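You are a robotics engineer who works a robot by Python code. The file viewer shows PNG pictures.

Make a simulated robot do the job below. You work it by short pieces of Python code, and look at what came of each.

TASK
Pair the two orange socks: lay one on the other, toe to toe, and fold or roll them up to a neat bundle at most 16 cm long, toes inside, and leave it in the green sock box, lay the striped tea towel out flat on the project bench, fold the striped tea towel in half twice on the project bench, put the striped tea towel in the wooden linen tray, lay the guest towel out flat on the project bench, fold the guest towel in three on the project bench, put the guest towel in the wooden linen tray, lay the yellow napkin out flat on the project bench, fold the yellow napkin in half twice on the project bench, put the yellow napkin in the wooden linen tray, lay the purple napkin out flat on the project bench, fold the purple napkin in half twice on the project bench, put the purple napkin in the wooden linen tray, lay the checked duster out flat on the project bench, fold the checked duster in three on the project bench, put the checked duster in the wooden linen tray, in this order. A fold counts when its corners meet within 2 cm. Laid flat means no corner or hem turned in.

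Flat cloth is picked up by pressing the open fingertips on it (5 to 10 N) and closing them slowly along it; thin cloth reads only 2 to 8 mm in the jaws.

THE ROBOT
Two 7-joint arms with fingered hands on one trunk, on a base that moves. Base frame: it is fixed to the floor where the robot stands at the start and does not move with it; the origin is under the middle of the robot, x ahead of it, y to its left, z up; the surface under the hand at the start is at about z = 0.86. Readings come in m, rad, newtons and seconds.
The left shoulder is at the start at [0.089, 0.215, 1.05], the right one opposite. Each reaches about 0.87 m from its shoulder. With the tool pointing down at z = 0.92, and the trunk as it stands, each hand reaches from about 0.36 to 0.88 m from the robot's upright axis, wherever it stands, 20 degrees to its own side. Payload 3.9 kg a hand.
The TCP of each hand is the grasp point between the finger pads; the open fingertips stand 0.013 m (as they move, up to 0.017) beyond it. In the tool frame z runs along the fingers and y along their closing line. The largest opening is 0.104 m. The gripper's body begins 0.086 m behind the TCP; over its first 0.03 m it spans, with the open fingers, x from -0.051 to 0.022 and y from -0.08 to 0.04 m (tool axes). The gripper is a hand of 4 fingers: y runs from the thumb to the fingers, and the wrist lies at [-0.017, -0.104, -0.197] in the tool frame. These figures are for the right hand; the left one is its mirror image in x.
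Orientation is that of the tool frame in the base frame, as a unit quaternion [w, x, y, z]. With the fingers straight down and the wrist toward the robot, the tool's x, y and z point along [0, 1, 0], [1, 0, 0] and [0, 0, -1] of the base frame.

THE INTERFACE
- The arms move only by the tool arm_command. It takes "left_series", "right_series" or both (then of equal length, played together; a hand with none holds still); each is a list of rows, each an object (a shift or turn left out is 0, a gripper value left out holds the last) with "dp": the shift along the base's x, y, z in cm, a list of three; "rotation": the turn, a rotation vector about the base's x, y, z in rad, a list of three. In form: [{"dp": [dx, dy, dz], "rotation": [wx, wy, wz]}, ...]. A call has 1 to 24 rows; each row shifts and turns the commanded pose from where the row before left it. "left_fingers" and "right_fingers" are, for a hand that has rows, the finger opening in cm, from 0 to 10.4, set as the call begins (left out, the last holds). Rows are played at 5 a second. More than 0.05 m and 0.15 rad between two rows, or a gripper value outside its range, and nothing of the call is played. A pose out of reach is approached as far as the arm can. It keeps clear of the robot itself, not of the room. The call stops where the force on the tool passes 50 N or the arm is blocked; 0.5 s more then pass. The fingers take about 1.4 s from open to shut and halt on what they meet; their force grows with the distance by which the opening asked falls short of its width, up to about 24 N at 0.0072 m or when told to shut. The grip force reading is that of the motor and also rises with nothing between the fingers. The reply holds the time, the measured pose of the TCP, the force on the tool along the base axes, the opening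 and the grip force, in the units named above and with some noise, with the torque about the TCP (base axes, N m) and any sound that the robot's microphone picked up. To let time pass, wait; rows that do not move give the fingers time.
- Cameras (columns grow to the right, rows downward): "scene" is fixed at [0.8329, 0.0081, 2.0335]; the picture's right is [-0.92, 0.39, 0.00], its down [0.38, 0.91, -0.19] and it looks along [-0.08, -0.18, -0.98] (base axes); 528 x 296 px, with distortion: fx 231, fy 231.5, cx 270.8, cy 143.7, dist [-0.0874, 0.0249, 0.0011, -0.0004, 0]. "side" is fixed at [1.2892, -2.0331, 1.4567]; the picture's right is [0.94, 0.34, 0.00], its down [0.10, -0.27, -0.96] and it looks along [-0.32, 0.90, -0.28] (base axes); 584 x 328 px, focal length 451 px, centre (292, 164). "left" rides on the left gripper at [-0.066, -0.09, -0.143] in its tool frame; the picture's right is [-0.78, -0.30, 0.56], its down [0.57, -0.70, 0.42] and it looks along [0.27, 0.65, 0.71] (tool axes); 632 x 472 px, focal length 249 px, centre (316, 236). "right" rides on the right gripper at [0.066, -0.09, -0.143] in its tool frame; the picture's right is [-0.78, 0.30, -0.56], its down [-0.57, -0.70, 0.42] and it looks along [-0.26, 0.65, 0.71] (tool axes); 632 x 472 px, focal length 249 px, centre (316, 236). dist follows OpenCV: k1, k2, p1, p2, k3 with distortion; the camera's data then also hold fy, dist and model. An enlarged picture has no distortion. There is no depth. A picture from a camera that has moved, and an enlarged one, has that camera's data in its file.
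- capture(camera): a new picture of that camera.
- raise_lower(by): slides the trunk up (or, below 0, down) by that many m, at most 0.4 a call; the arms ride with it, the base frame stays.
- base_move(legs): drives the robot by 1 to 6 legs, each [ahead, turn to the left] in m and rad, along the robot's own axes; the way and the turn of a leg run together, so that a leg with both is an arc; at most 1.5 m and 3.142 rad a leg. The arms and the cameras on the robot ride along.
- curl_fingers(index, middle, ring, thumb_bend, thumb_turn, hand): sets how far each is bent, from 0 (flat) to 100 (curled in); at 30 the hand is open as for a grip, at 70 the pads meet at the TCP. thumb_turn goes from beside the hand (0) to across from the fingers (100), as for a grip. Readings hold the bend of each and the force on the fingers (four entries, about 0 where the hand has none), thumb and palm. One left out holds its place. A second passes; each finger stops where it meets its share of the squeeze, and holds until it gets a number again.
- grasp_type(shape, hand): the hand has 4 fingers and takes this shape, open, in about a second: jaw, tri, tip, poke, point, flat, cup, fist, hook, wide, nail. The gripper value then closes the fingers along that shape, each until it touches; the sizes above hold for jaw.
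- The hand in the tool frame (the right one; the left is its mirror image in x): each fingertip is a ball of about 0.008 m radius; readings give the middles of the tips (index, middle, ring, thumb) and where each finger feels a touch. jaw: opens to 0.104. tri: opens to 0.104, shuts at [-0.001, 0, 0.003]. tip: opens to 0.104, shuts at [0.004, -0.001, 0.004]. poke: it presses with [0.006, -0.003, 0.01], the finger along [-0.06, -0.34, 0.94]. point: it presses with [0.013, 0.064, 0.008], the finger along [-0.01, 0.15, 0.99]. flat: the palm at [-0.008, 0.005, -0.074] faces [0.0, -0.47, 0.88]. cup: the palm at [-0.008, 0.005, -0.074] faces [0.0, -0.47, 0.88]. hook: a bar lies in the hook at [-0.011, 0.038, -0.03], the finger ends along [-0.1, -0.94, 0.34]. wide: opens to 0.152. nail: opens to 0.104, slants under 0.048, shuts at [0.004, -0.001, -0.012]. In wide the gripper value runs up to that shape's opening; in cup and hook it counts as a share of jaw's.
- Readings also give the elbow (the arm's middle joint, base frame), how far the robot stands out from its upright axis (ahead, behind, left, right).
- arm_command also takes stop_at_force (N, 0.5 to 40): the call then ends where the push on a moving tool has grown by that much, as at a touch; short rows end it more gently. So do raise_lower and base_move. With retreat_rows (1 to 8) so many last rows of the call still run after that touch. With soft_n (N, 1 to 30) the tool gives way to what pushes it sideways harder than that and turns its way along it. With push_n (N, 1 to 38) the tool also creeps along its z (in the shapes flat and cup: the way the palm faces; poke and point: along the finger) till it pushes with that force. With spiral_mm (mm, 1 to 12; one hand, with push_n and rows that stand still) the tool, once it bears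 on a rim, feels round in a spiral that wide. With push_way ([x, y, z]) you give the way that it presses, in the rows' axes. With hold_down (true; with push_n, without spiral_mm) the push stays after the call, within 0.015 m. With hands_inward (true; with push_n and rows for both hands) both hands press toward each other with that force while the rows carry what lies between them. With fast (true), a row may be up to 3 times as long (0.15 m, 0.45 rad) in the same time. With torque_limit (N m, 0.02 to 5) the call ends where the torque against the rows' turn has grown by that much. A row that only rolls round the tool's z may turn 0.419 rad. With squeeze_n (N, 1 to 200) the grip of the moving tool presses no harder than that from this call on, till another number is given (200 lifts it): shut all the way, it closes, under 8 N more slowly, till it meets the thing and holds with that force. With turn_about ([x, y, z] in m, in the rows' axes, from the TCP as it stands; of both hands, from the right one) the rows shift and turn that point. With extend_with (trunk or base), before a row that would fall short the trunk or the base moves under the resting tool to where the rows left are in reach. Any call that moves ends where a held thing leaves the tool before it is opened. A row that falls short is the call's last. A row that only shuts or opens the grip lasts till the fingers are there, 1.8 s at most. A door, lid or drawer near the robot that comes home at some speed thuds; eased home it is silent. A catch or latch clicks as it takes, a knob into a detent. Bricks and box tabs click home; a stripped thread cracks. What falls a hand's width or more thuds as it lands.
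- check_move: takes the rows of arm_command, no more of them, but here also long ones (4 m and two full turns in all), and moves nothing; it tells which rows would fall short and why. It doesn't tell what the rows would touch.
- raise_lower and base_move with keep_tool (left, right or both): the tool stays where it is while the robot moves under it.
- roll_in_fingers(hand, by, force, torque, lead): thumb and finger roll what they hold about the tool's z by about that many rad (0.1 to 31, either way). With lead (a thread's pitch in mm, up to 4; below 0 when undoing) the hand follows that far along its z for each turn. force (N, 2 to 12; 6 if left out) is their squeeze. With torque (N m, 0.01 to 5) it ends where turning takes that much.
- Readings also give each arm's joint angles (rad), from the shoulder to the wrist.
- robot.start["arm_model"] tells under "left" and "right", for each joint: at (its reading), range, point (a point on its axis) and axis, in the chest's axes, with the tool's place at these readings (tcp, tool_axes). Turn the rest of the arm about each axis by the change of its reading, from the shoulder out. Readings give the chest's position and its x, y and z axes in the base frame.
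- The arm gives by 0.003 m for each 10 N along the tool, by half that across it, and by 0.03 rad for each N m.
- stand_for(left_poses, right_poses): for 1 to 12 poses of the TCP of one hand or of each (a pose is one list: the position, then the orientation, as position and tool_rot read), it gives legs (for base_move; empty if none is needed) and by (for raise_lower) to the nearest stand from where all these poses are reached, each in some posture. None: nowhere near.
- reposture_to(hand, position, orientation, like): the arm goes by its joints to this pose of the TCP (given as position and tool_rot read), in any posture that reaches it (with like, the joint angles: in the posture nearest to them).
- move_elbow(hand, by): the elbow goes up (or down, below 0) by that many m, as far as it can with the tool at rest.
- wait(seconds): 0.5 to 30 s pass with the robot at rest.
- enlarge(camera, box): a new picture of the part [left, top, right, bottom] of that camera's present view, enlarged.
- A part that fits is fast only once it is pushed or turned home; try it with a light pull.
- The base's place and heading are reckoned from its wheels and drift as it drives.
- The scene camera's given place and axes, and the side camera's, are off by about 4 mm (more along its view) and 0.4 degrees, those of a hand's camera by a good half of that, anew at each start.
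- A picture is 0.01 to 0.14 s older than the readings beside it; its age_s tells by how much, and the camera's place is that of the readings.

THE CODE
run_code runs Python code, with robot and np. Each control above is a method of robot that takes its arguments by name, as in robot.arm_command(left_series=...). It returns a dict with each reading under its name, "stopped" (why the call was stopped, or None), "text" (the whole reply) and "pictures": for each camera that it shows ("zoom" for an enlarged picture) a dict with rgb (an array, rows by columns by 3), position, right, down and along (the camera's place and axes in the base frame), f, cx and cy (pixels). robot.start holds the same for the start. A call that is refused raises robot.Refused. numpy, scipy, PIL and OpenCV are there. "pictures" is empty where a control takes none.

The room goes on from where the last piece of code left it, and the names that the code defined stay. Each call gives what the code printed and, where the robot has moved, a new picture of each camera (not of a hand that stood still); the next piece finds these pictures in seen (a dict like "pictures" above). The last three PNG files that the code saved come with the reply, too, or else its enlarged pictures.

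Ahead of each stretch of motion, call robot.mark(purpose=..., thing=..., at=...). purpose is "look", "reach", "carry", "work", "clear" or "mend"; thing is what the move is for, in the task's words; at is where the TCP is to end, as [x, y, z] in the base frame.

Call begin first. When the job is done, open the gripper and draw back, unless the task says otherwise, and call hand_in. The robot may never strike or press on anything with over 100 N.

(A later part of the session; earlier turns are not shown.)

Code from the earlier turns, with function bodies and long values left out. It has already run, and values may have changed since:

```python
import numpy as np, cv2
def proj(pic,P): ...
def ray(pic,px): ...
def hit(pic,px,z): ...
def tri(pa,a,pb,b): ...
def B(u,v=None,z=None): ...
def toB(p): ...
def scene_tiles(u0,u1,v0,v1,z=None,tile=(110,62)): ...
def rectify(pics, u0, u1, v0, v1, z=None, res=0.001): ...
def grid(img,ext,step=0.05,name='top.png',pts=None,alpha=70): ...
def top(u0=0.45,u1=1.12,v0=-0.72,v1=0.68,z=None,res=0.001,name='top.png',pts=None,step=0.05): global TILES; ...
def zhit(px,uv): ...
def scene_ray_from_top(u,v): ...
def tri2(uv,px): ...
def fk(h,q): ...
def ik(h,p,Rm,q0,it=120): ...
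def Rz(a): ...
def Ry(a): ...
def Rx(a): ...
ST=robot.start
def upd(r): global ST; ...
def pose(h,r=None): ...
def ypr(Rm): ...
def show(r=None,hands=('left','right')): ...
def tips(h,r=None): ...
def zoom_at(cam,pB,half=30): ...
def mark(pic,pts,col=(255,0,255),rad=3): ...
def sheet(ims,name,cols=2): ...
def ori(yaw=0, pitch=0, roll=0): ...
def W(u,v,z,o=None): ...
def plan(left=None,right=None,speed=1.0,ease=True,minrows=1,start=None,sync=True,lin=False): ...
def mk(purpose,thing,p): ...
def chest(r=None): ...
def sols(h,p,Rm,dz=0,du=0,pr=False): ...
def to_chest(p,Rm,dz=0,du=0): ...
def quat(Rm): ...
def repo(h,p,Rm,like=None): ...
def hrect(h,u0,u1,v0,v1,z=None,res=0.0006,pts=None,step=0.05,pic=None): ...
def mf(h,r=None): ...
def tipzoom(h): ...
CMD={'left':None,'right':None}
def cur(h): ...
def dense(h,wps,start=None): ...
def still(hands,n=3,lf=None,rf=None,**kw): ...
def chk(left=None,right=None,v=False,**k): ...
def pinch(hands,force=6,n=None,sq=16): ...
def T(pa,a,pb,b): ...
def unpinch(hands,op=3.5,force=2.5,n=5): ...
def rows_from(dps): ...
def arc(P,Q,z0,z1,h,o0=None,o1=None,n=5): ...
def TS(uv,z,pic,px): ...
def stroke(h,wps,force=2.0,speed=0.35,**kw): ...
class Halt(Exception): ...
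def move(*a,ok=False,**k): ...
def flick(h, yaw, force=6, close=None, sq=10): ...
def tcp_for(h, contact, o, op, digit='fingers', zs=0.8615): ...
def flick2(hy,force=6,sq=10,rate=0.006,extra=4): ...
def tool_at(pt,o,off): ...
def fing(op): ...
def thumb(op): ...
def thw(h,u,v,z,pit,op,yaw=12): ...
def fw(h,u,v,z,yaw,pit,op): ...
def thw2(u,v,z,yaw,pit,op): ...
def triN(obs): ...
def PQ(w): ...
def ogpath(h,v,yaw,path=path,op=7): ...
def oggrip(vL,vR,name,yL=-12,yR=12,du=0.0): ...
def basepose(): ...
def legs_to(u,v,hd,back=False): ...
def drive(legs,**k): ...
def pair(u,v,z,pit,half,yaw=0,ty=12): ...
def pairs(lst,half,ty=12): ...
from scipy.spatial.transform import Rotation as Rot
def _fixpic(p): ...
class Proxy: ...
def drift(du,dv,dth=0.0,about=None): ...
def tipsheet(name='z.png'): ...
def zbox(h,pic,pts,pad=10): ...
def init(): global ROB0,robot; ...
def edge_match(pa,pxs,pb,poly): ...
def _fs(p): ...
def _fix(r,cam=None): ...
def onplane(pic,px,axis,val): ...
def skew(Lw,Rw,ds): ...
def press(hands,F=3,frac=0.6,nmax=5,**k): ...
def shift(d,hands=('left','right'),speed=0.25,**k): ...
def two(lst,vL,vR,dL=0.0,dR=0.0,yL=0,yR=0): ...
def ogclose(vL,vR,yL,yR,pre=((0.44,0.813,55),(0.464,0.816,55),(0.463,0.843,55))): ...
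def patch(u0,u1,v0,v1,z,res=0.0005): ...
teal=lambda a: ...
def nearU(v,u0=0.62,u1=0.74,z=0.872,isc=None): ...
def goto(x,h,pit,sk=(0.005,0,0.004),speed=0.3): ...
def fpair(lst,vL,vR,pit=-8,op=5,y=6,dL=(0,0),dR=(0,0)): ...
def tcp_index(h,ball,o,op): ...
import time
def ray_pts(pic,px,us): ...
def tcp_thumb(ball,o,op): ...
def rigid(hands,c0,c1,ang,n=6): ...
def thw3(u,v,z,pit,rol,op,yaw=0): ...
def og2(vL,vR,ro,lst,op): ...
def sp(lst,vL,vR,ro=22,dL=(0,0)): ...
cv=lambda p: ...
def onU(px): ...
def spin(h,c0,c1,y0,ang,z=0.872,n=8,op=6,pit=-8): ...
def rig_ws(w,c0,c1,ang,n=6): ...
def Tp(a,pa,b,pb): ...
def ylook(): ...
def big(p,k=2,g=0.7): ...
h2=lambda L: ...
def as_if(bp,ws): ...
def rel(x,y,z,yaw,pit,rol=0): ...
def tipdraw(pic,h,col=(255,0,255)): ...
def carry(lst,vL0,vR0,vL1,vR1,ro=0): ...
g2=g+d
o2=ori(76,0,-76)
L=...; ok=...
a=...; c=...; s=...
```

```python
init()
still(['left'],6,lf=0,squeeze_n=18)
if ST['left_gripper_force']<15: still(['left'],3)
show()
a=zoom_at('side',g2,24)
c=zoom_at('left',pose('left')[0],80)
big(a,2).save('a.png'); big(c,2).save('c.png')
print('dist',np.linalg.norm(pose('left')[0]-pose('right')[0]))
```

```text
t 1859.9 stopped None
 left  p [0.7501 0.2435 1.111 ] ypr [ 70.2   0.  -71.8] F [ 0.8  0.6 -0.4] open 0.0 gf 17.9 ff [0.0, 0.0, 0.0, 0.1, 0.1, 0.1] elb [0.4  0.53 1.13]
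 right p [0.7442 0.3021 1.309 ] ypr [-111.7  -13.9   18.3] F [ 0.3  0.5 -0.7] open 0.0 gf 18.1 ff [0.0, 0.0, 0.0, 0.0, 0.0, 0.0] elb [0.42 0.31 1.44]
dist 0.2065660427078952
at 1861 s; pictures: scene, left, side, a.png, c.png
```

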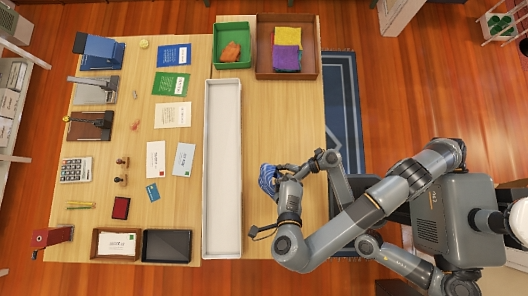

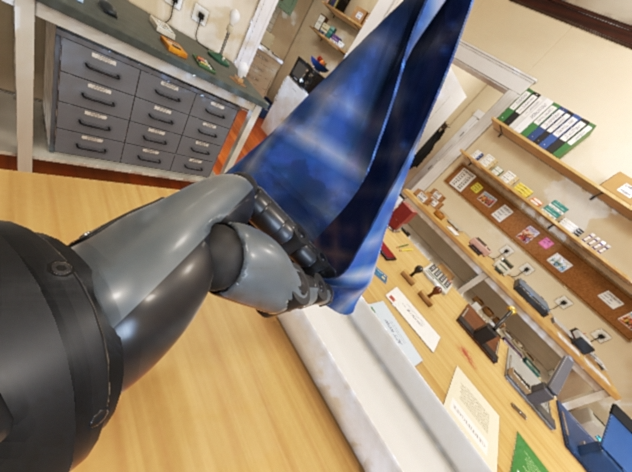

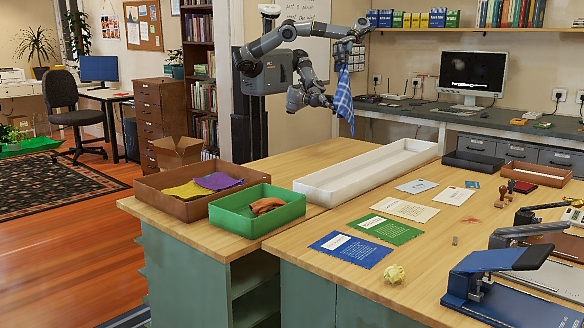

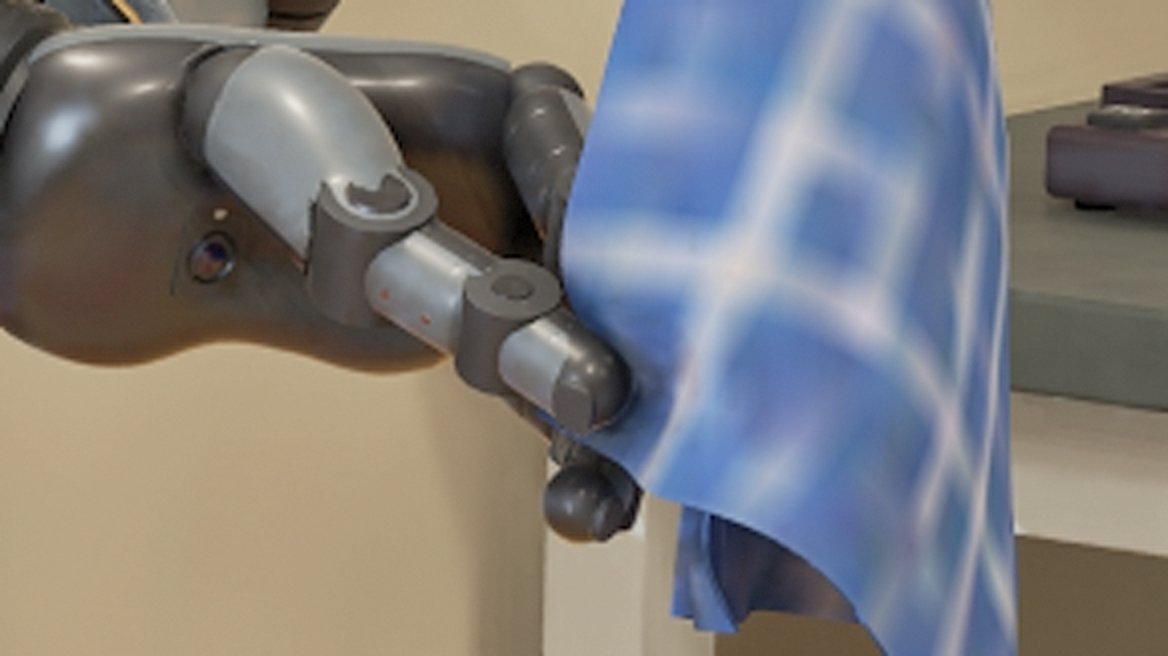

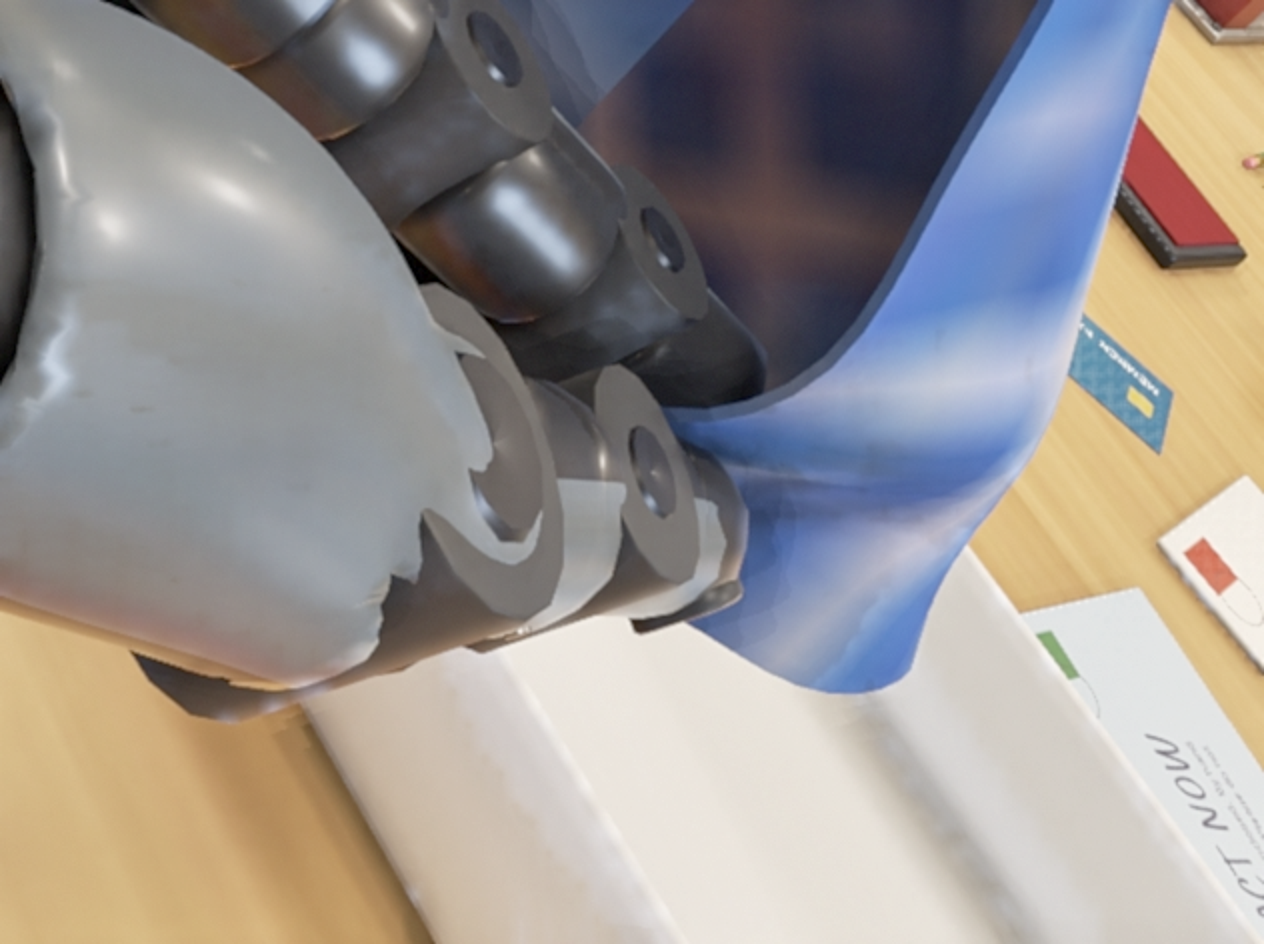

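```python
init()
from scipy.spatial.transform import Slerp
pL,RL=pose('left'); pR,RR=pose('right')
print(np.round(ST['right_joint angles'],2),np.round(ST['left_joint angles'],2))
am=robot.start['arm_model']['right']
try:
    js=am['joints'] if 'joints' in am else am
    print([j['range'] for j in js])
except Exception as e: print(am)
def slerp(A,B_,f): return Slerp([0,1],Rot.from_matrix([A,B_]))(f).as_matrix()
def level(cen,pitL,RRf,dist=0.198,n=6):
    RLf=ori(0,pitL,0); c0=(pL+pR)/2; d0=(pR-pL); d0l=RL.T@d0/np.linalg.norm(d0); d1l=RLf.T@np.array([0,-1.0,0])
    L=[];R_=[]
    for i in range(1,n+1):
        f=i/n; Rl=slerp(RL,RLf,f); dl=d0l*(1-f)+d1l*f; dd=Rl@dl/np.linalg.norm(dl)*dist
        c_=c0*(1-f)+np.array(cen)*f
        L.append(W(*(c_-dd/2),Rl)); R_.append(W(*(c_+dd/2),slerp(RR,RRf,f)))
    return L,R_
for phi,tw in [(90,0),(70,0),(50,0),(70,25),(70,50)]:
    RRf=Ry(tw)@Rx(phi)@RR
    L,R_=level((0.76,0.41,1.20),50,RRf)
    print(phi,tw,'fingers',np.round(RRf[:,2],2),'thumb',np.round(-RRf[:,1],2),chk(L,R_))
```

```text
[ 2.25  0.22 -2.28  0.82  2.04 -2.    2.54] [ 1.08 -0.17 -1.16  1.   -0.39 -1.61  3.  ]
{'at': [0.17977, 1.49191, 0.82973, 2.01062, 1.6366, -1.94831, 0.44576], 'range': [[-1.15192, 2.96706], [-0.40143, 2.56563], [-2.56563, 2.56563], [0.03491, 2.51327], [-2.86234, 2.86234], [-2.00713, 2.00713], [-3.00197, 3.00197]], 'point': [[0.0873, -0.1534, -0.0043], [0.091, -0.2228, -0.004], [0.0966, -0.3091, -0.0104], [0.1263, -0.5113, -0.0007], [0.187, -0.4948, 0.0933], [0.3186, -0.4576, 0.2902], [0.3503, -0.4578, 0.2453]], 'axis': [[0.005, -0.9553, 0.2956], [-0.9867, -0.0529, -0.154], [0.0649, -0.9951, -0.0741], [-0.8288, -0.0951, 0.5514], [0.4753, 0.4005, 0.7834], [0.3492, -0.9031, 0.2498], [0.5755, -0.0037, -0.8178]], 'slides': [False, False, False, False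, False, False, False], 'tcp': [0.4167, -0.4415, 0.0904], 'tool_axes': [[0.0037, 1.0, -0.0019], [0.9995, -0.0038, -0.0325], [-0.0326, -0.0018, -0.9995]]}
90 0 fingers [ 0.21  0.92 -0.33] thumb [0.36 0.24 0.9 ] True
70 0 fingers [ 0.21  0.75 -0.62] thumb [0.36 0.53 0.77] True
50 0 fingers [ 0.21  0.5  -0.84] thumb [0.36 0.76 0.54] True
12 rows: right hand would fall short: row 3, 4, 5, 6, 7, 8, 9, 10, 11, 12 (row 3: joint 6 at its end (1 is at the shoulder); short by 0.006 m and 0.122 rad; no clear posture reaches the last pose from here; it does with the base 0.1 m ahead and 0.0 to the left; it does with the tool turned by [0.297, -0.332, -0.279] rad about the base axes; with extend_with the robot looks for a place from which the rows are in reach)
70 25 fingers [-0.08  0.75 -0.65] thumb [0.65 0.53 0.54] False
12 rows: right hand would fall short: row 2, 3, 4, 5, 6, 7, 8, 9, 10, 11, 12 (row 2: joint 6 at its end (1 is at the shoulder); short by 0.006 m and 0.122 rad; no clear posture reaches the last pose from here; it does with the base 0.2 m ahead and 0.0 to the left; with extend_with the robot looks for a place from which the rows are in reach)
70 50 fingers [-0.34  0.75 -0.56] thumb [0.82 0.53 0.22] False
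at 1861 s; pictures: scene, side
```

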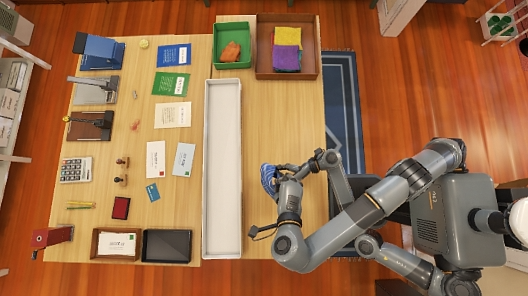

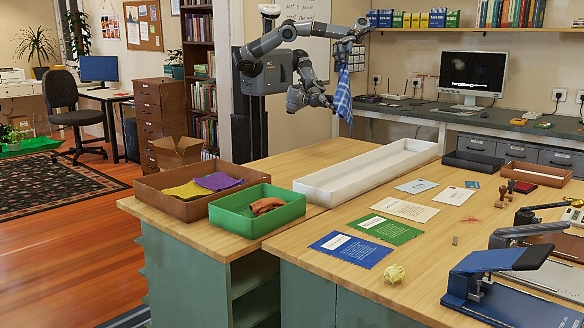

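```python
init()
for cen in [(0.76,0.41,1.20),(0.72,0.36,1.20)]:
  for phi,yw in [(90,0),(90,-30),(105,-30),(105,0)]:
    RRf=Rz(yw)@Rx(phi)@RR
    L,R_=level(cen,50,RRf)
    best=None
    for tw in [30,60,90,120,150]:
        ax=RRf[:,2]*0+np.array([0,1.0,0])
        L2=L+[L[-1]]*3; R2=R_+[W(*R_[-1][0],Ry(tw*k/3)@RRf) for k in (1,2,3)]
        s_=plan(L2,R2)
        import io,contextlib
        b=io.StringIO()
        with contextlib.redirect_stdout(b): ok=chk(L2,R2)
        if not ok: print(cen,phi,yw,'max tw',best,b.getvalue()[:150].replace('\n',' ')); break
        best=tw
    else: print(cen,phi,yw,'all')
```

```text
(0.76, 0.41, 1.2) 90 0 max tw 30 20 rows: right hand would fall short: row 16, 17, 18, 19 (row 16: joint 6 at its end (1 is at the shoulder); short by 0.001 m and 0.14 rad; no clear p
(0.76, 0.41, 1.2) 90 -30 max tw 30 20 rows: right hand would fall short: row 16, 17, 18, 19 (row 16: joint 5, 7 at its end (1 is at the shoulder); short by 0.002 m and 0.052 rad; no cle
(0.76, 0.41, 1.2) 105 -30 max tw 30 22 rows: right hand would fall short: row 18, 19, 20, 21 (row 18: joint 5, 7 at its end (1 is at the shoulder); short by 0.001 m and 0.052 rad; anothe
(0.76, 0.41, 1.2) 105 0 max tw 30 22 rows: right hand would fall short: row 19, 20, 21 (row 19: joint 6 at its end (1 is at the shoulder); short by 0.001 m and 0.087 rad; no clear post
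(0.72, 0.36, 1.2) 90 0 max tw 30 20 rows: right hand would fall short: row 17, 18, 19 (row 17: joint 5, 6 at its end (1 is at the shoulder); short by 0.001 m and 0.14 rad; no clear po
(0.72, 0.36, 1.2) 90 -30 max tw 30 20 rows: right hand would fall short: row 17, 18, 19 (row 17: joint 5, 7 at its end (1 is at the shoulder); short by 0.001 m and 0.14 rad; no clear po
(0.72, 0.36, 1.2) 105 -30 max tw 30 22 rows: right hand would fall short: row 19, 20, 21 (row 19: joint 5, 7 at its end (1 is at the shoulder); short by 0.001 m and 0.14 rad; another pos
(0.72, 0.36, 1.2) 105 0 max tw 30 22 rows: right hand would fall short: row 20, 21 (row 20: joint 5, 6 at its end (1 is at the shoulder); short by 0.001 m and 0.07 rad; no clear postur
at 1861 s; pictures: scene, side
```

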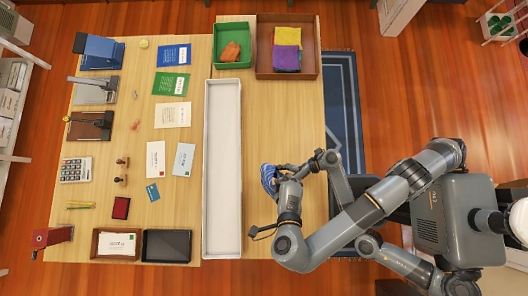

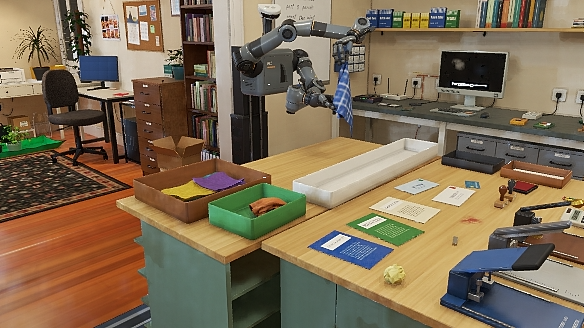

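```python
init()
RRt=Rz(-10)@Rx(90)@RR
L,R_=level((0.76,0.41,1.20),50,RRt,dist=0.2)
# add the extra roll over the second half
tws=[0,0,0,8,20,32]
R_=[W(*w[0],Ry(t)@w[1]) for w,t in zip(R_,tws)]
ok=chk(L,R_); print(ok)
if ok:
    mk('work','checked duster',(0.76,0.51,1.20))
    move(L,R_,speed=0.35)
    time.sleep(3)
    show()
    a=zoom_at('side',(0.77,0.41,1.10),70)
    s=zoom_at('scene',(0.77,0.41,1.15),70)
    big(a,2).save('a.png'); big(s,2).save('s.png')
```

```text
True
t 1869.9 stopped None
 left  p [0.7604 0.5111 1.1996] ypr [  0.4 -50.2  -0. ] F [-0.6 -0.6  0.2] open 0.0 gf 18.1 ff [0.0, 0.1, 0.0, 0.0, 0.0, 0.1] elb [0.4  0.84 1.24]
 right p [0.7603 0.3097 1.1994] ypr [-167.8   34.1  -55.5] F [0.4 0.6 0.4] open 0.0 gf 18.3 ff [0.0, 0.0, 0.1, 0.1, 0.0, 0.0] elb [0.46 0.16 1.35]
at 1873 s; pictures: scene, right, left, side, a.png, s.png
```

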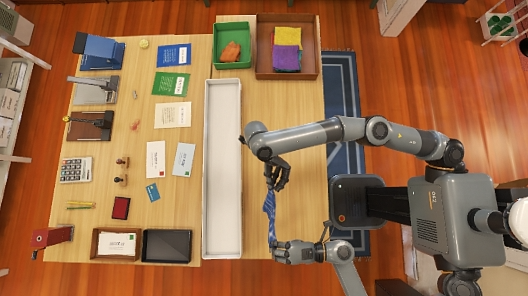

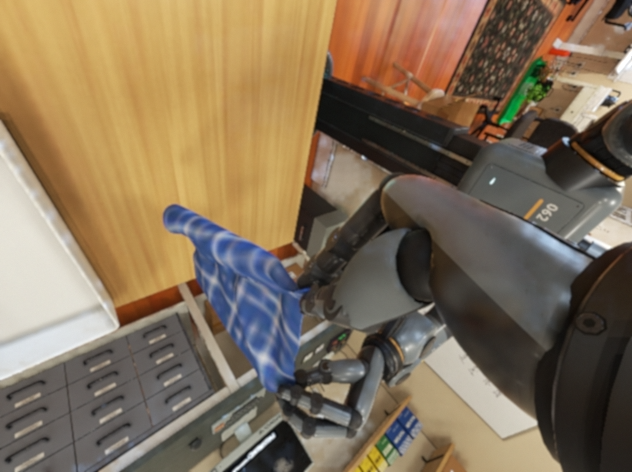

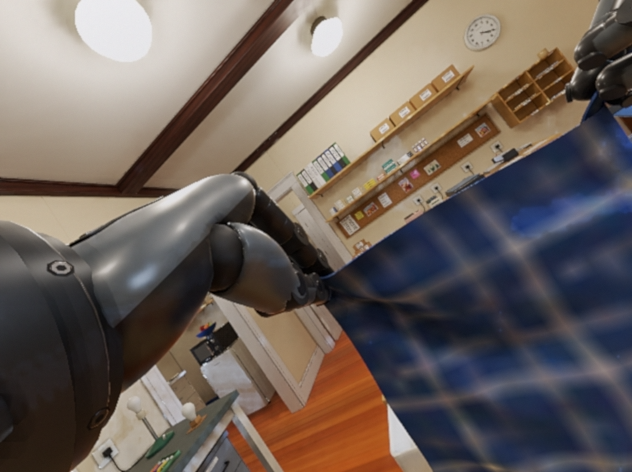

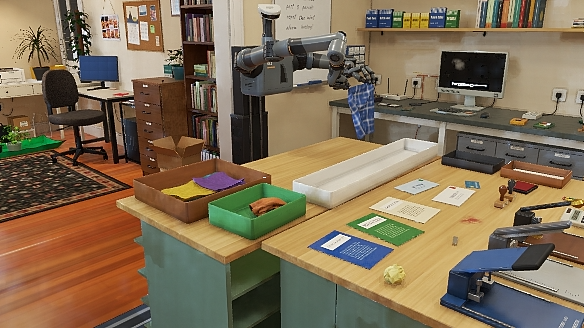

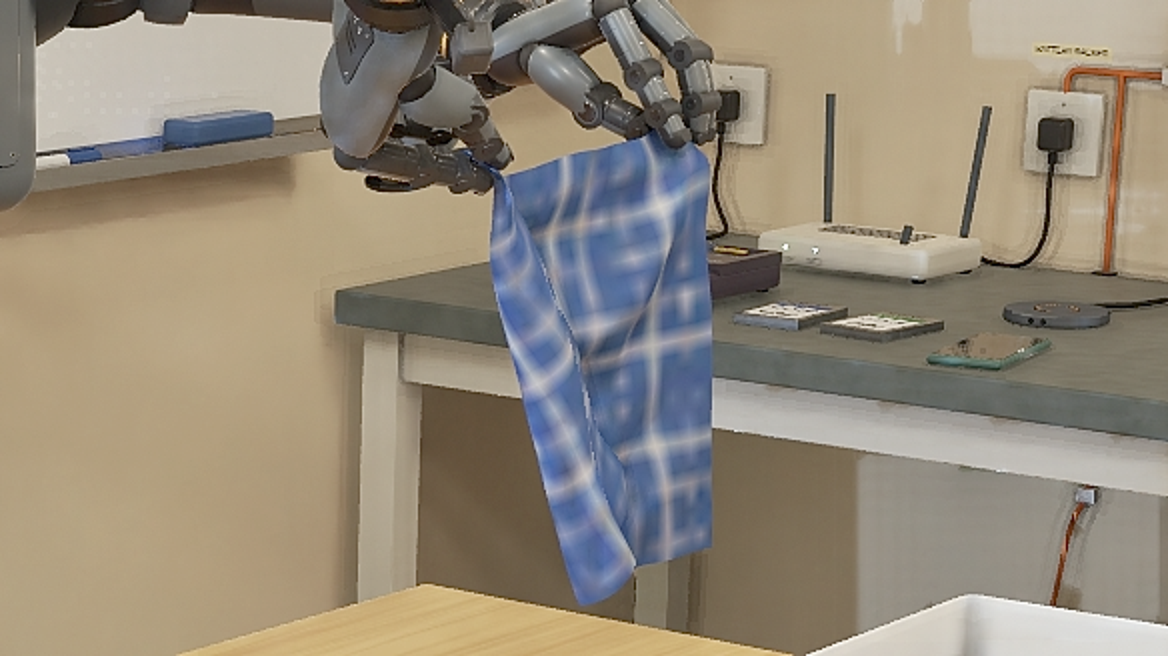

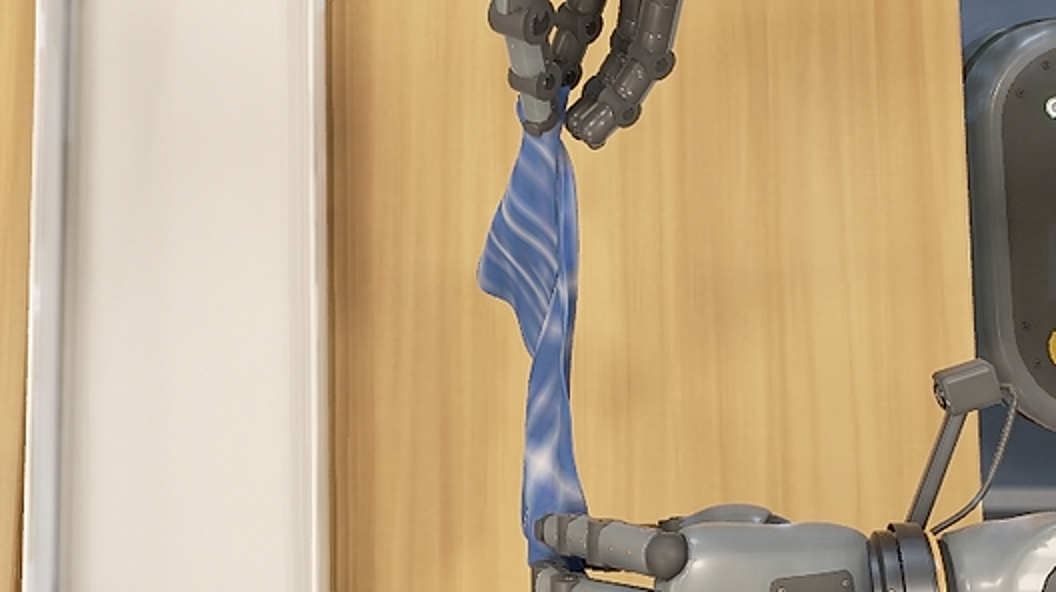

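```python
init()
pL1,RL1=pose('left'); pR1,RR1=pose('right')
c1=(pL1+pR1)/2
def tilt(ang,yaw,dist=0.204,dz=0.02):
    d=Rz(yaw)@Rx(ang)@np.array([0,1.0,0])*dist; c_=c1+[0,0,dz]
    return W(*(c_+d/2),Rz(yaw*0.7)@Rx(ang*0.7)@RL1),W(*(c_-d/2),RR1)
l1,r1=tilt(18,8,dz=0.015); l2,r2=tilt(36,16,dz=0.03)
ok=chk([l1,l2],[r1,r2]); print(ok,l2[0],r2[0])
if ok:
    move([l1,l2],[r1,r2],speed=0.5)
    time.sleep(3)
    show()
    a=zoom_at('side',(0.77,0.41,1.10),70)
    s=zoom_at('scene',(0.77,0.38,1.15),70)
    big(a,2).save('a.png'); big(s,2).save('s.png')
```

```text
5 rows: right hand would fall short: row 3, 4 (row 3: joint 6 at its end (1 is at the shoulder); short by 0.007 m and 0.0 rad; no clear posture reaches the last pose from here; it does with the base 0.1 m ahead and 0.0 to the left; it does with the tool turned by [-0.087, -0.087, -0.227] rad about the base axes; with extend_with the robot looks for a place from which the rows are in reach)
False [0.73762787 0.48972529 1.2894541 ] [0.78311891 0.33107917 1.1695459 ]
at 1873 s; pictures: scene, side
```

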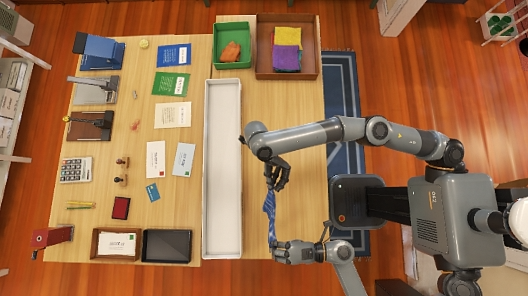

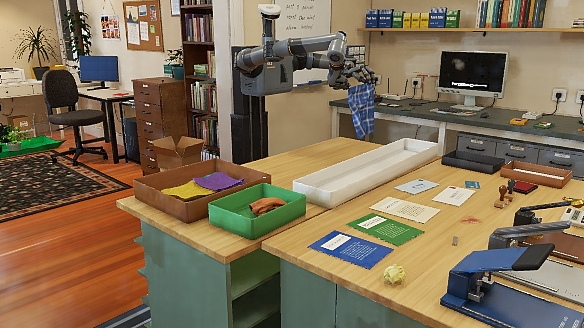

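```python
init()
path_=[(0.80,1.12,50),(0.77,1.07,50),(0.70,1.01,50),(0.62,0.945,48),(0.565,0.905,46),(0.54,0.893,45)]
for tw in [0,-10,-20]:
    Lw=[W(u,0.51,z,ori(0,p_)) for u,z,p_ in path_]; Rw=[W(u,0.308,max(z,0.905),Ry(tw)@RR1) for u,z,p_ in path_]
    print(tw,chk(Lw,Rw))
def tilt(ang,yaw,dist=0.204):
    d=Rz(yaw)@Rx(ang)@np.array([0,1.0,0])*dist
    return W(*(pR1+d),Rz(yaw*0.7)@Rx(ang*0.7)@RL1)
Lt=[tilt(18,8),tilt(36,16)]
ok=chk(Lt,None); print(ok,Lt[-1][0])
if ok:
    move(Lt,None,speed=0.5)
    time.sleep(3)
    show()
    a=zoom_at('side',(0.77,0.41,1.14),70)
    s=zoom_at('scene',(0.77,0.38,1.15),70)
    big(a,2).save('a.png'); big(s,2).save('s.png')
```

```text
12 rows: right hand would fall short: row 1, 2 (row 1: joint 6 at its end (1 is at the shoulder); short by 0.009 m and 0.0 rad; another posture of the arm reaches the last pose; with extend_with the robot looks for a place from which the rows are in reach)
0 False
-10 True
-20 True
True [0.71482262 0.46834026 1.31930819]
t 1874.6 stopped None
 left  p [0.7126 0.4689 1.3196] ypr [-15.8 -44.3  36.6] F [-0.3  0.5 -1.2] open 0.0 gf 18.1 ff [0.0, 0.0, 0.0, 0.0, 0.1, 0.1] elb [0.45 0.76 1.32]
 right p [0.7603 0.31   1.1996] ypr [-167.7   34.1  -55.5] F [-0.1  1.6  0.5] open 0.0 gf 17.9 ff [0.0, 0.0, 0.0, 0.1, 0.0, 0.1] elb [0.46 0.15 1.35]
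at 1878 s; pictures: scene, left, side, a.png, s.png
```

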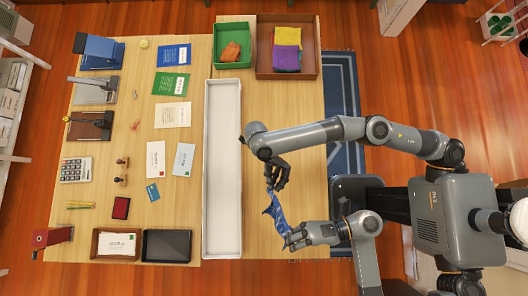

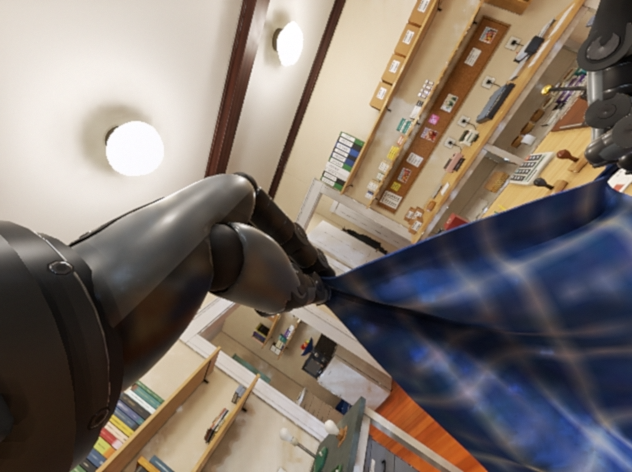

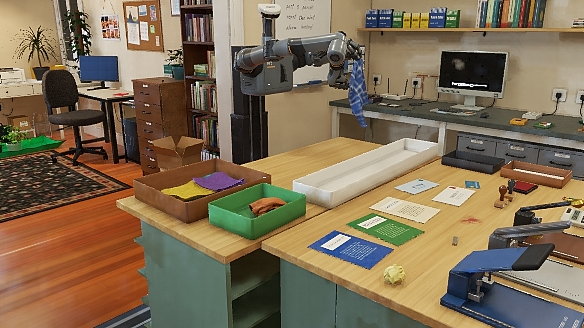

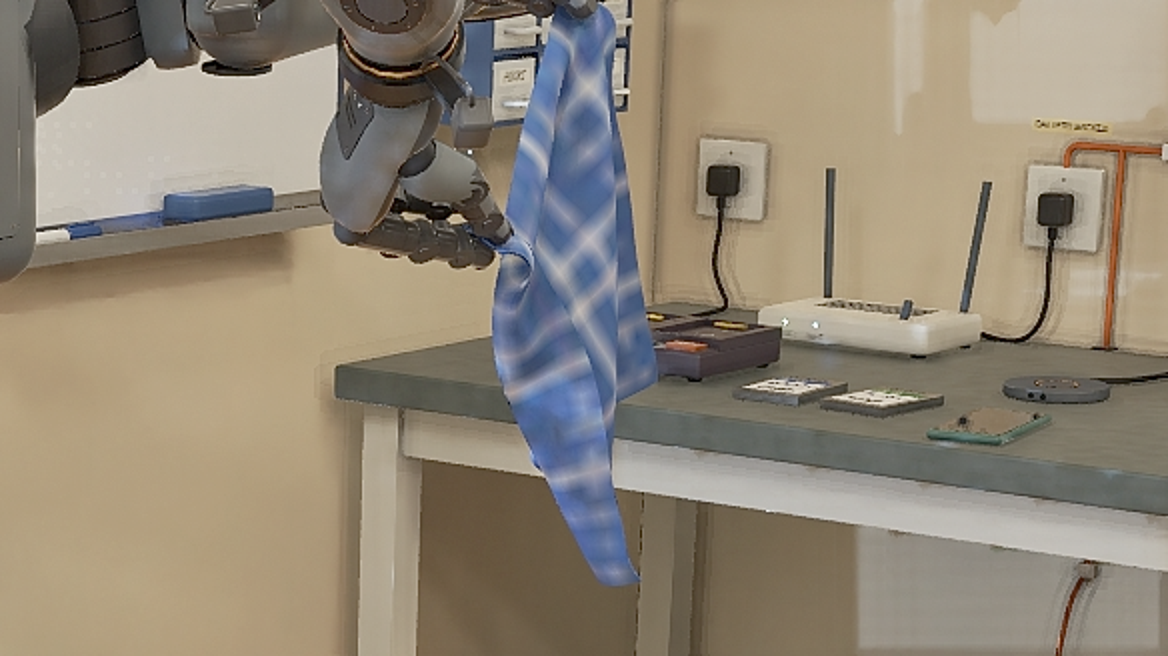

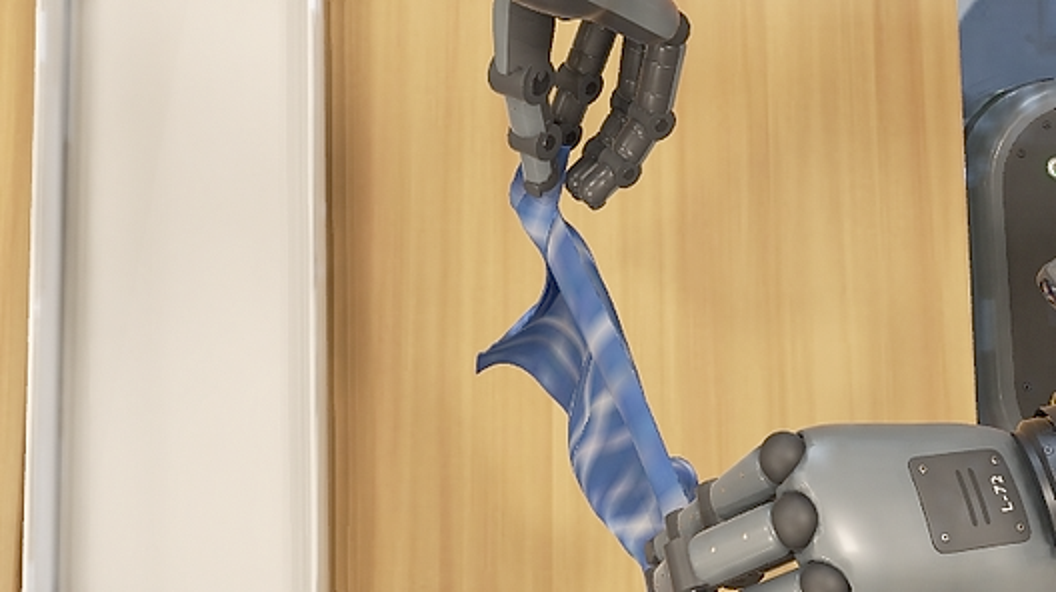

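```python
init()
print(T(s,(239,182),a,(319,290)))
a=zoom_at('side',(0.78,0.35,1.08),50)
r_=zoom_at('right',(0.77,0.36,1.12),130)
big(a,2).save('a.png'); big(r_,2).save('r.png')
```

```text
(array([0.8  , 0.428, 1.   ]), np.float64(0.0048))
at 1880 s; pictures: a.png, r.png
```

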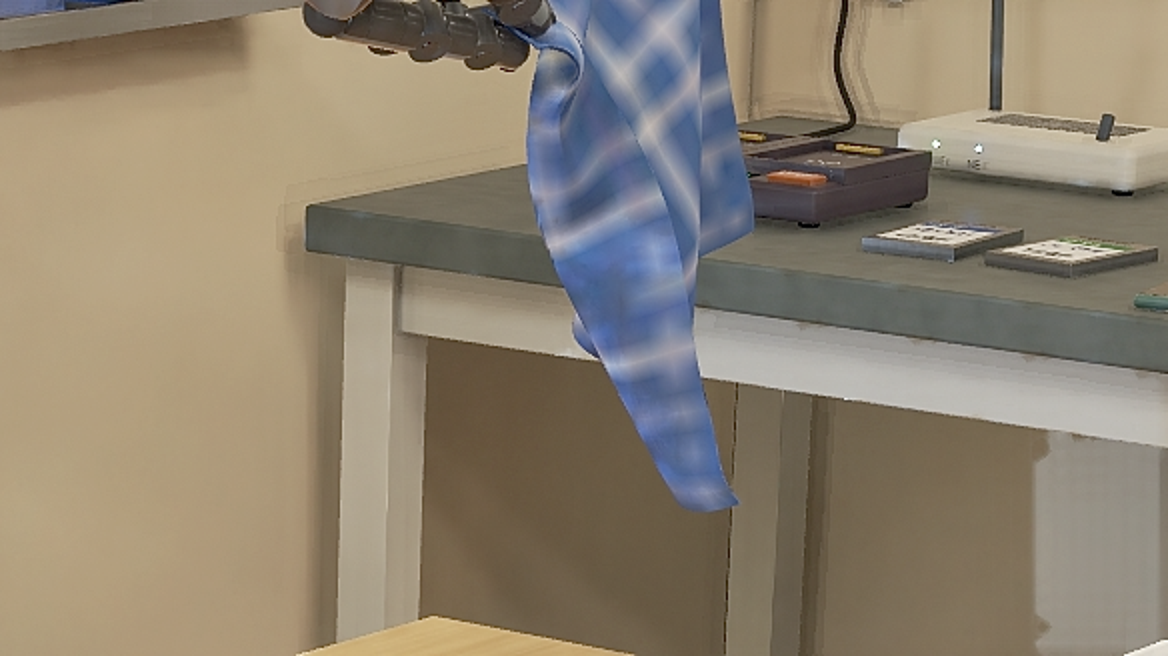

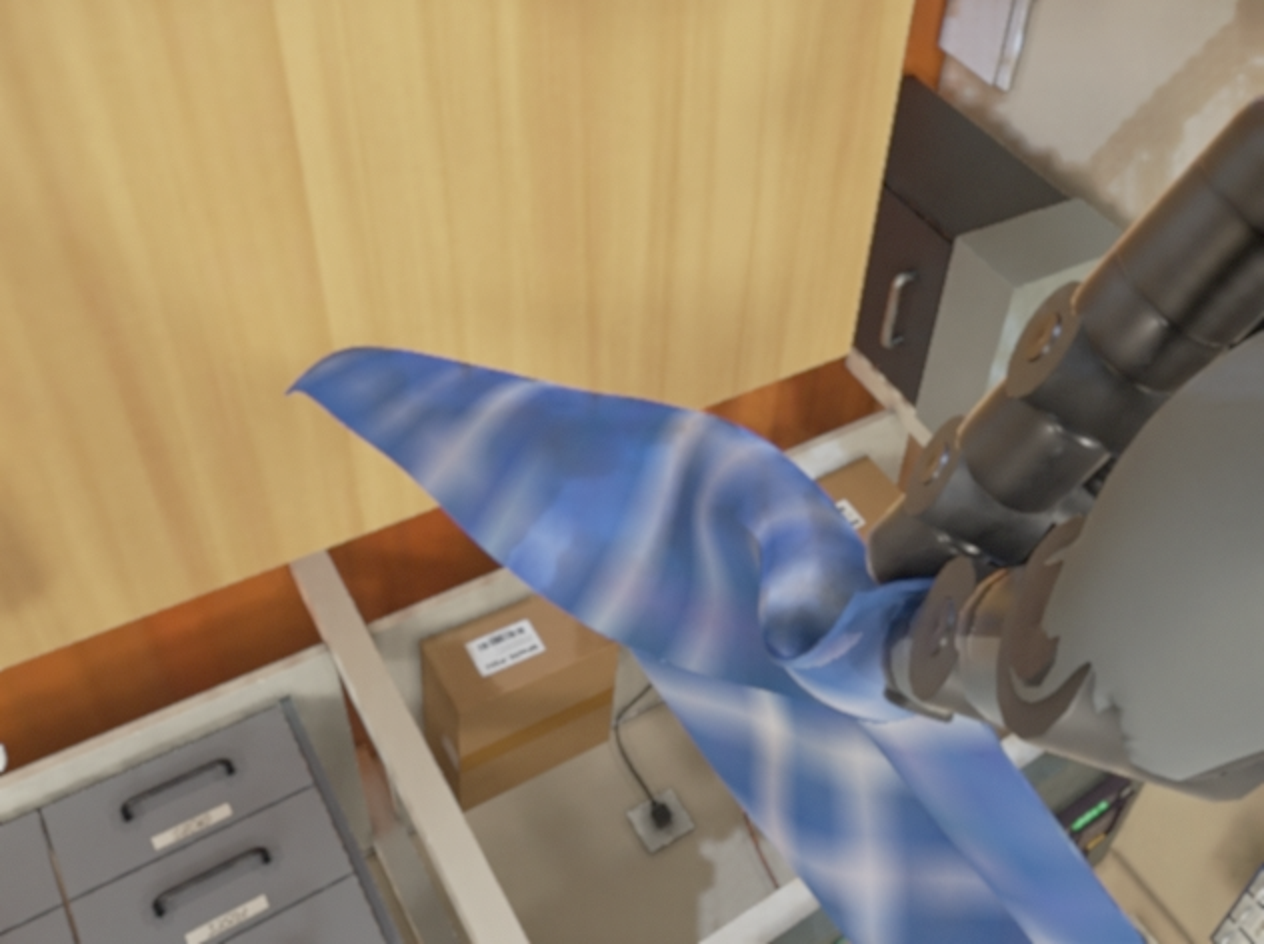

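```python
init()
RRl=Ry(-10)@RR1
pr=np.array([0.80,0.305,1.185])
def lw(pr,ang,pit,dist=0.203,yaw=0): return W(*(pr+Rz(yaw)@Rx(ang)@np.array([0,dist,0])),Rx(ang*0.7)@ori(yaw,pit))
Lw=[lw((pR1+pr)/2,22,44,yaw=8),lw(pr,7,38)]
Rw=[W(*((pR1+pr)/2),Ry(-6)@RR1),W(*pr,RRl)]
ok=chk(Lw,Rw); print(ok)
if ok:
    mk('work','checked duster',pr)
    move(Lw,Rw,speed=0.3)
    time.sleep(3)
    show()
    a=zoom_at('side',(0.80,0.41,1.05),70)
    s=zoom_at('scene',(0.80,0.40,1.12),70)
    big(a,2).save('a.png'); big(s,2).save('s.png')
```

```text
True
t 1882.5 stopped None
 left  p [0.801  0.5065 1.2099] ypr [ -3.7 -37.8   6.5] F [-0.2  0.4 -0.3] open 0.0 gf 18.0 ff [0.0, 0.0, 0.0, 0.1, 0.0, 0.1] elb [0.42 0.81 1.26]
 right p [0.7995 0.307  1.1846] ypr [-166.1   44.1  -52.6] F [ 0.7  0.4 -0.3] open 0.0 gf 18.0 ff [0.1, 0.1, 0.1, 0.0, 0.1, 0.0] elb [0.47 0.19 1.33]
at 1883 s; pictures: scene, right, left, side, a.png, s.png
```

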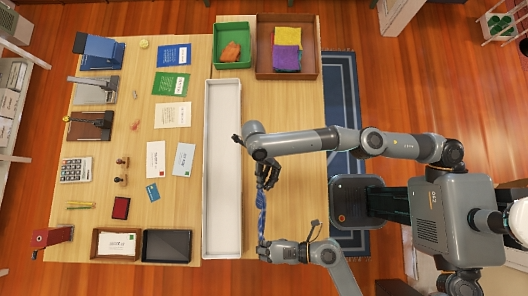

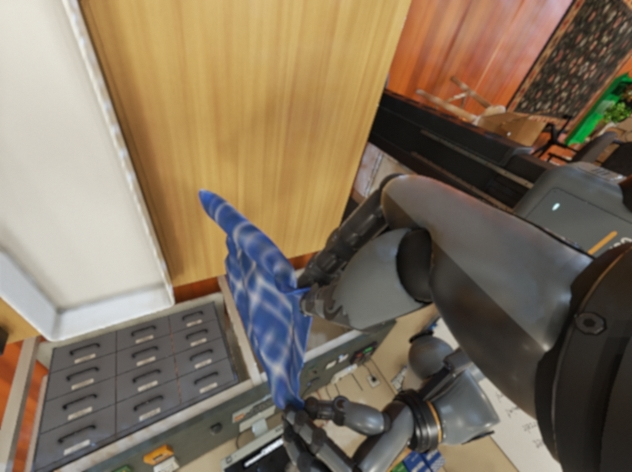

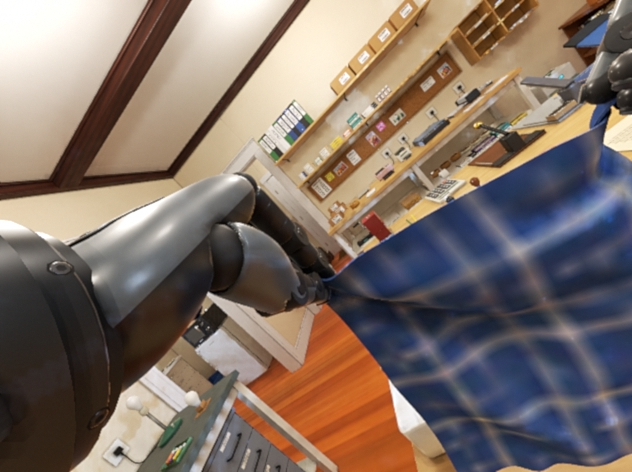

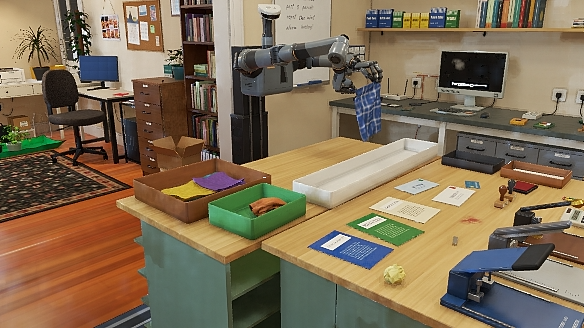

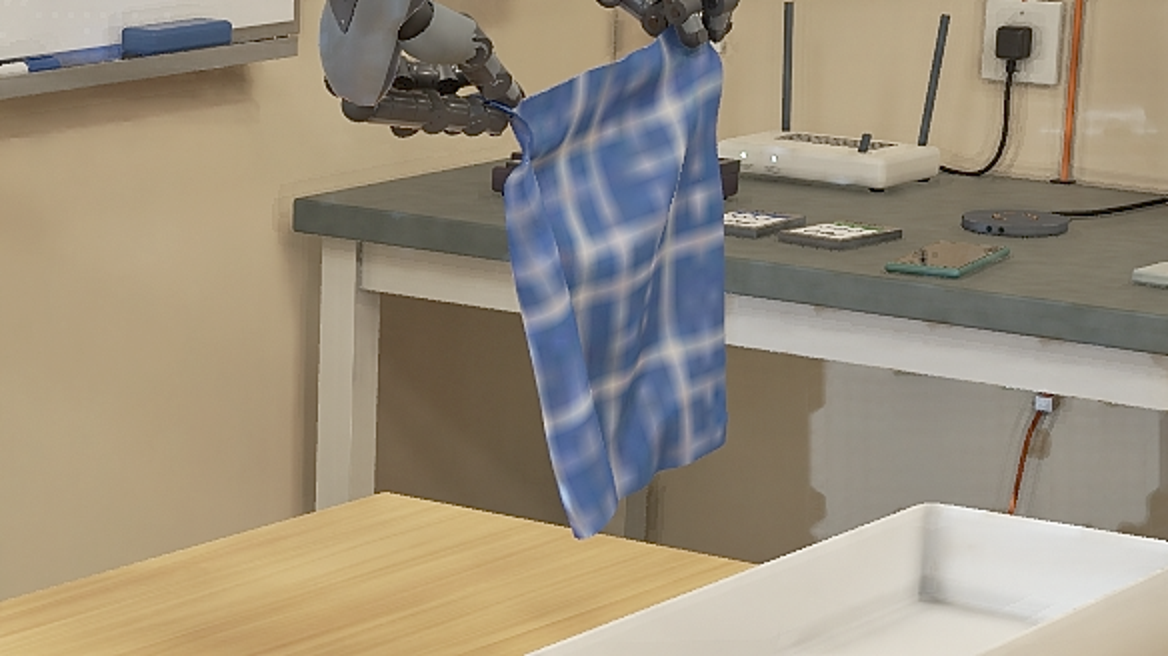

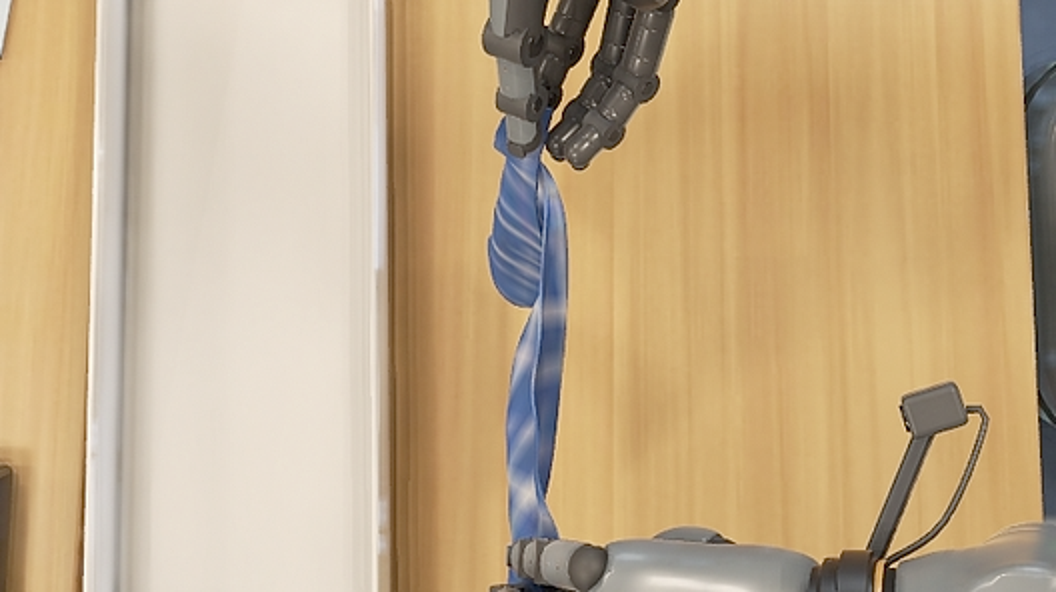

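```python
init()
r_=robot.capture(camera='right')['pictures']['right']
print('C',T(a,(290,270),r_,(200,191)), onplane(a,(290,270),0,0.815),'D',onplane(a,(362,221.5),0,0.81))
pth=[(0.805,1.155,1.145,32),(0.790,1.125,1.118,30),(0.765,1.095,1.09,30),(0.70,1.035,1.032,34),(0.62,0.958,0.958,40),(0.565,0.908,0.912,44),(0.538,0.892,0.902,45)]
Lw=[W(u,0.508,zl,ori(0,p_)) for u,zl,zr,p_ in pth]
for tw in [0,5,10,20]:
    Rw=[W(u,0.305,zr,Ry(-10+tw*min(1,i/4))@RR1) for i,(u,zl,zr,p_) in enumerate(pth)]
    print(tw,chk(Lw,Rw))
print(tips('right')-pose('right')[0])
print(np.round(pose('right')[1],2))
```

```text
C (array([0.835, 0.364, 0.944]), np.float64(0.0072)) [0.815 0.389 0.935] D [0.81  0.547 0.965]
0 True
5 True
10 True
11 rows: right hand would fall short: row 2 (row 2: the arm is stretched; short by 0.021 m and 0.017 rad; another posture of the arm reaches the last pose; with extend_with the robot looks for a place from which the rows are in reach)
20 False
[[ 0.00471754 -0.00107894 -0.00575766]
 [-0.01061998  0.00956901 -0.00107241]
 [-0.0203181   0.01312188  0.01654331]
 [ 0.00653498  0.00575441  0.00653918]]
[[ 0.68 -0.7   0.22]
 [-0.46 -0.17  0.87]
 [-0.57 -0.7  -0.44]]
at 1883 s; pictures: scene, side
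```

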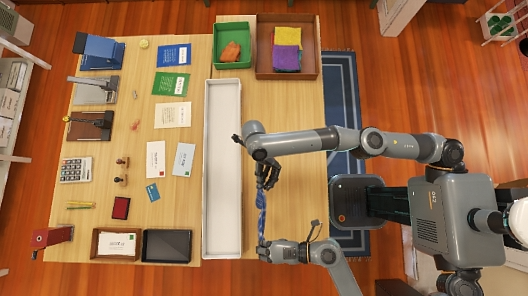

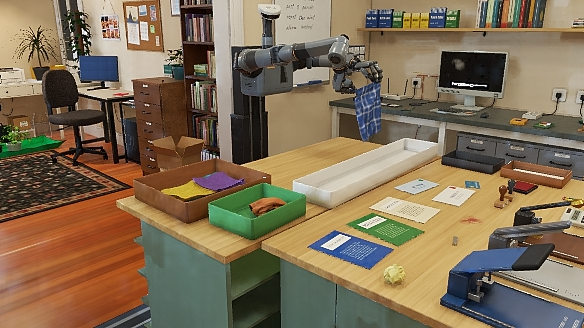

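```python
init()
pth=[(0.805,1.135,1.128,32),(0.792,1.098,1.098,30),(0.76,1.065,1.066,30),(0.69,1.01,1.012,34),(0.61,0.945,0.948,40),(0.56,0.908,0.914,44),(0.533,0.892,0.903,45)]
Lw=[W(u,0.509,zl,ori(0,p_)) for u,zl,zr,p_ in pth]
Rw=[W(u,0.305,zr,Ry(-10+10*min(1,i/4))@RR1) for i,(u,zl,zr,p_) in enumerate(pth)]
ok=chk(Lw,Rw); print(ok)
if ok:
    mk('carry','checked duster',(0.533,0.509,0.892))
    move(Lw,Rw,speed=0.4)
    time.sleep(1)
    show()
    top(0.44,0.92,0.15,0.68,z=0.865,res=0.0006)
    a=zoom_at('side',(0.64,0.40,0.89),55); big(a,2).save('a.png')
```

```text
True
t 1889.5 stopped None
 left  p [0.5346 0.5097 0.8917] ypr [  0.2 -44.8  -0.1] F [ 1.  -0.1  0. ] open 0.0 gf 18.4 ff [0.1, 0.0, 0.0, 0.1, 0.0, 0.0] elb [0.31 0.84 1.09]
 right p [0.5353 0.3053 0.9019] ypr [-167.6   33.8  -55.6] F [ 0.3 -0.1 -0.3] open 0.0 gf 18.2 ff [0.0, 0.0, 0.0, 0.0, 0.0, 0.0] elb [ 0.3  -0.03  1.14]
at 1890 s; pictures: scene, right, left, side, top.png, a.png
```

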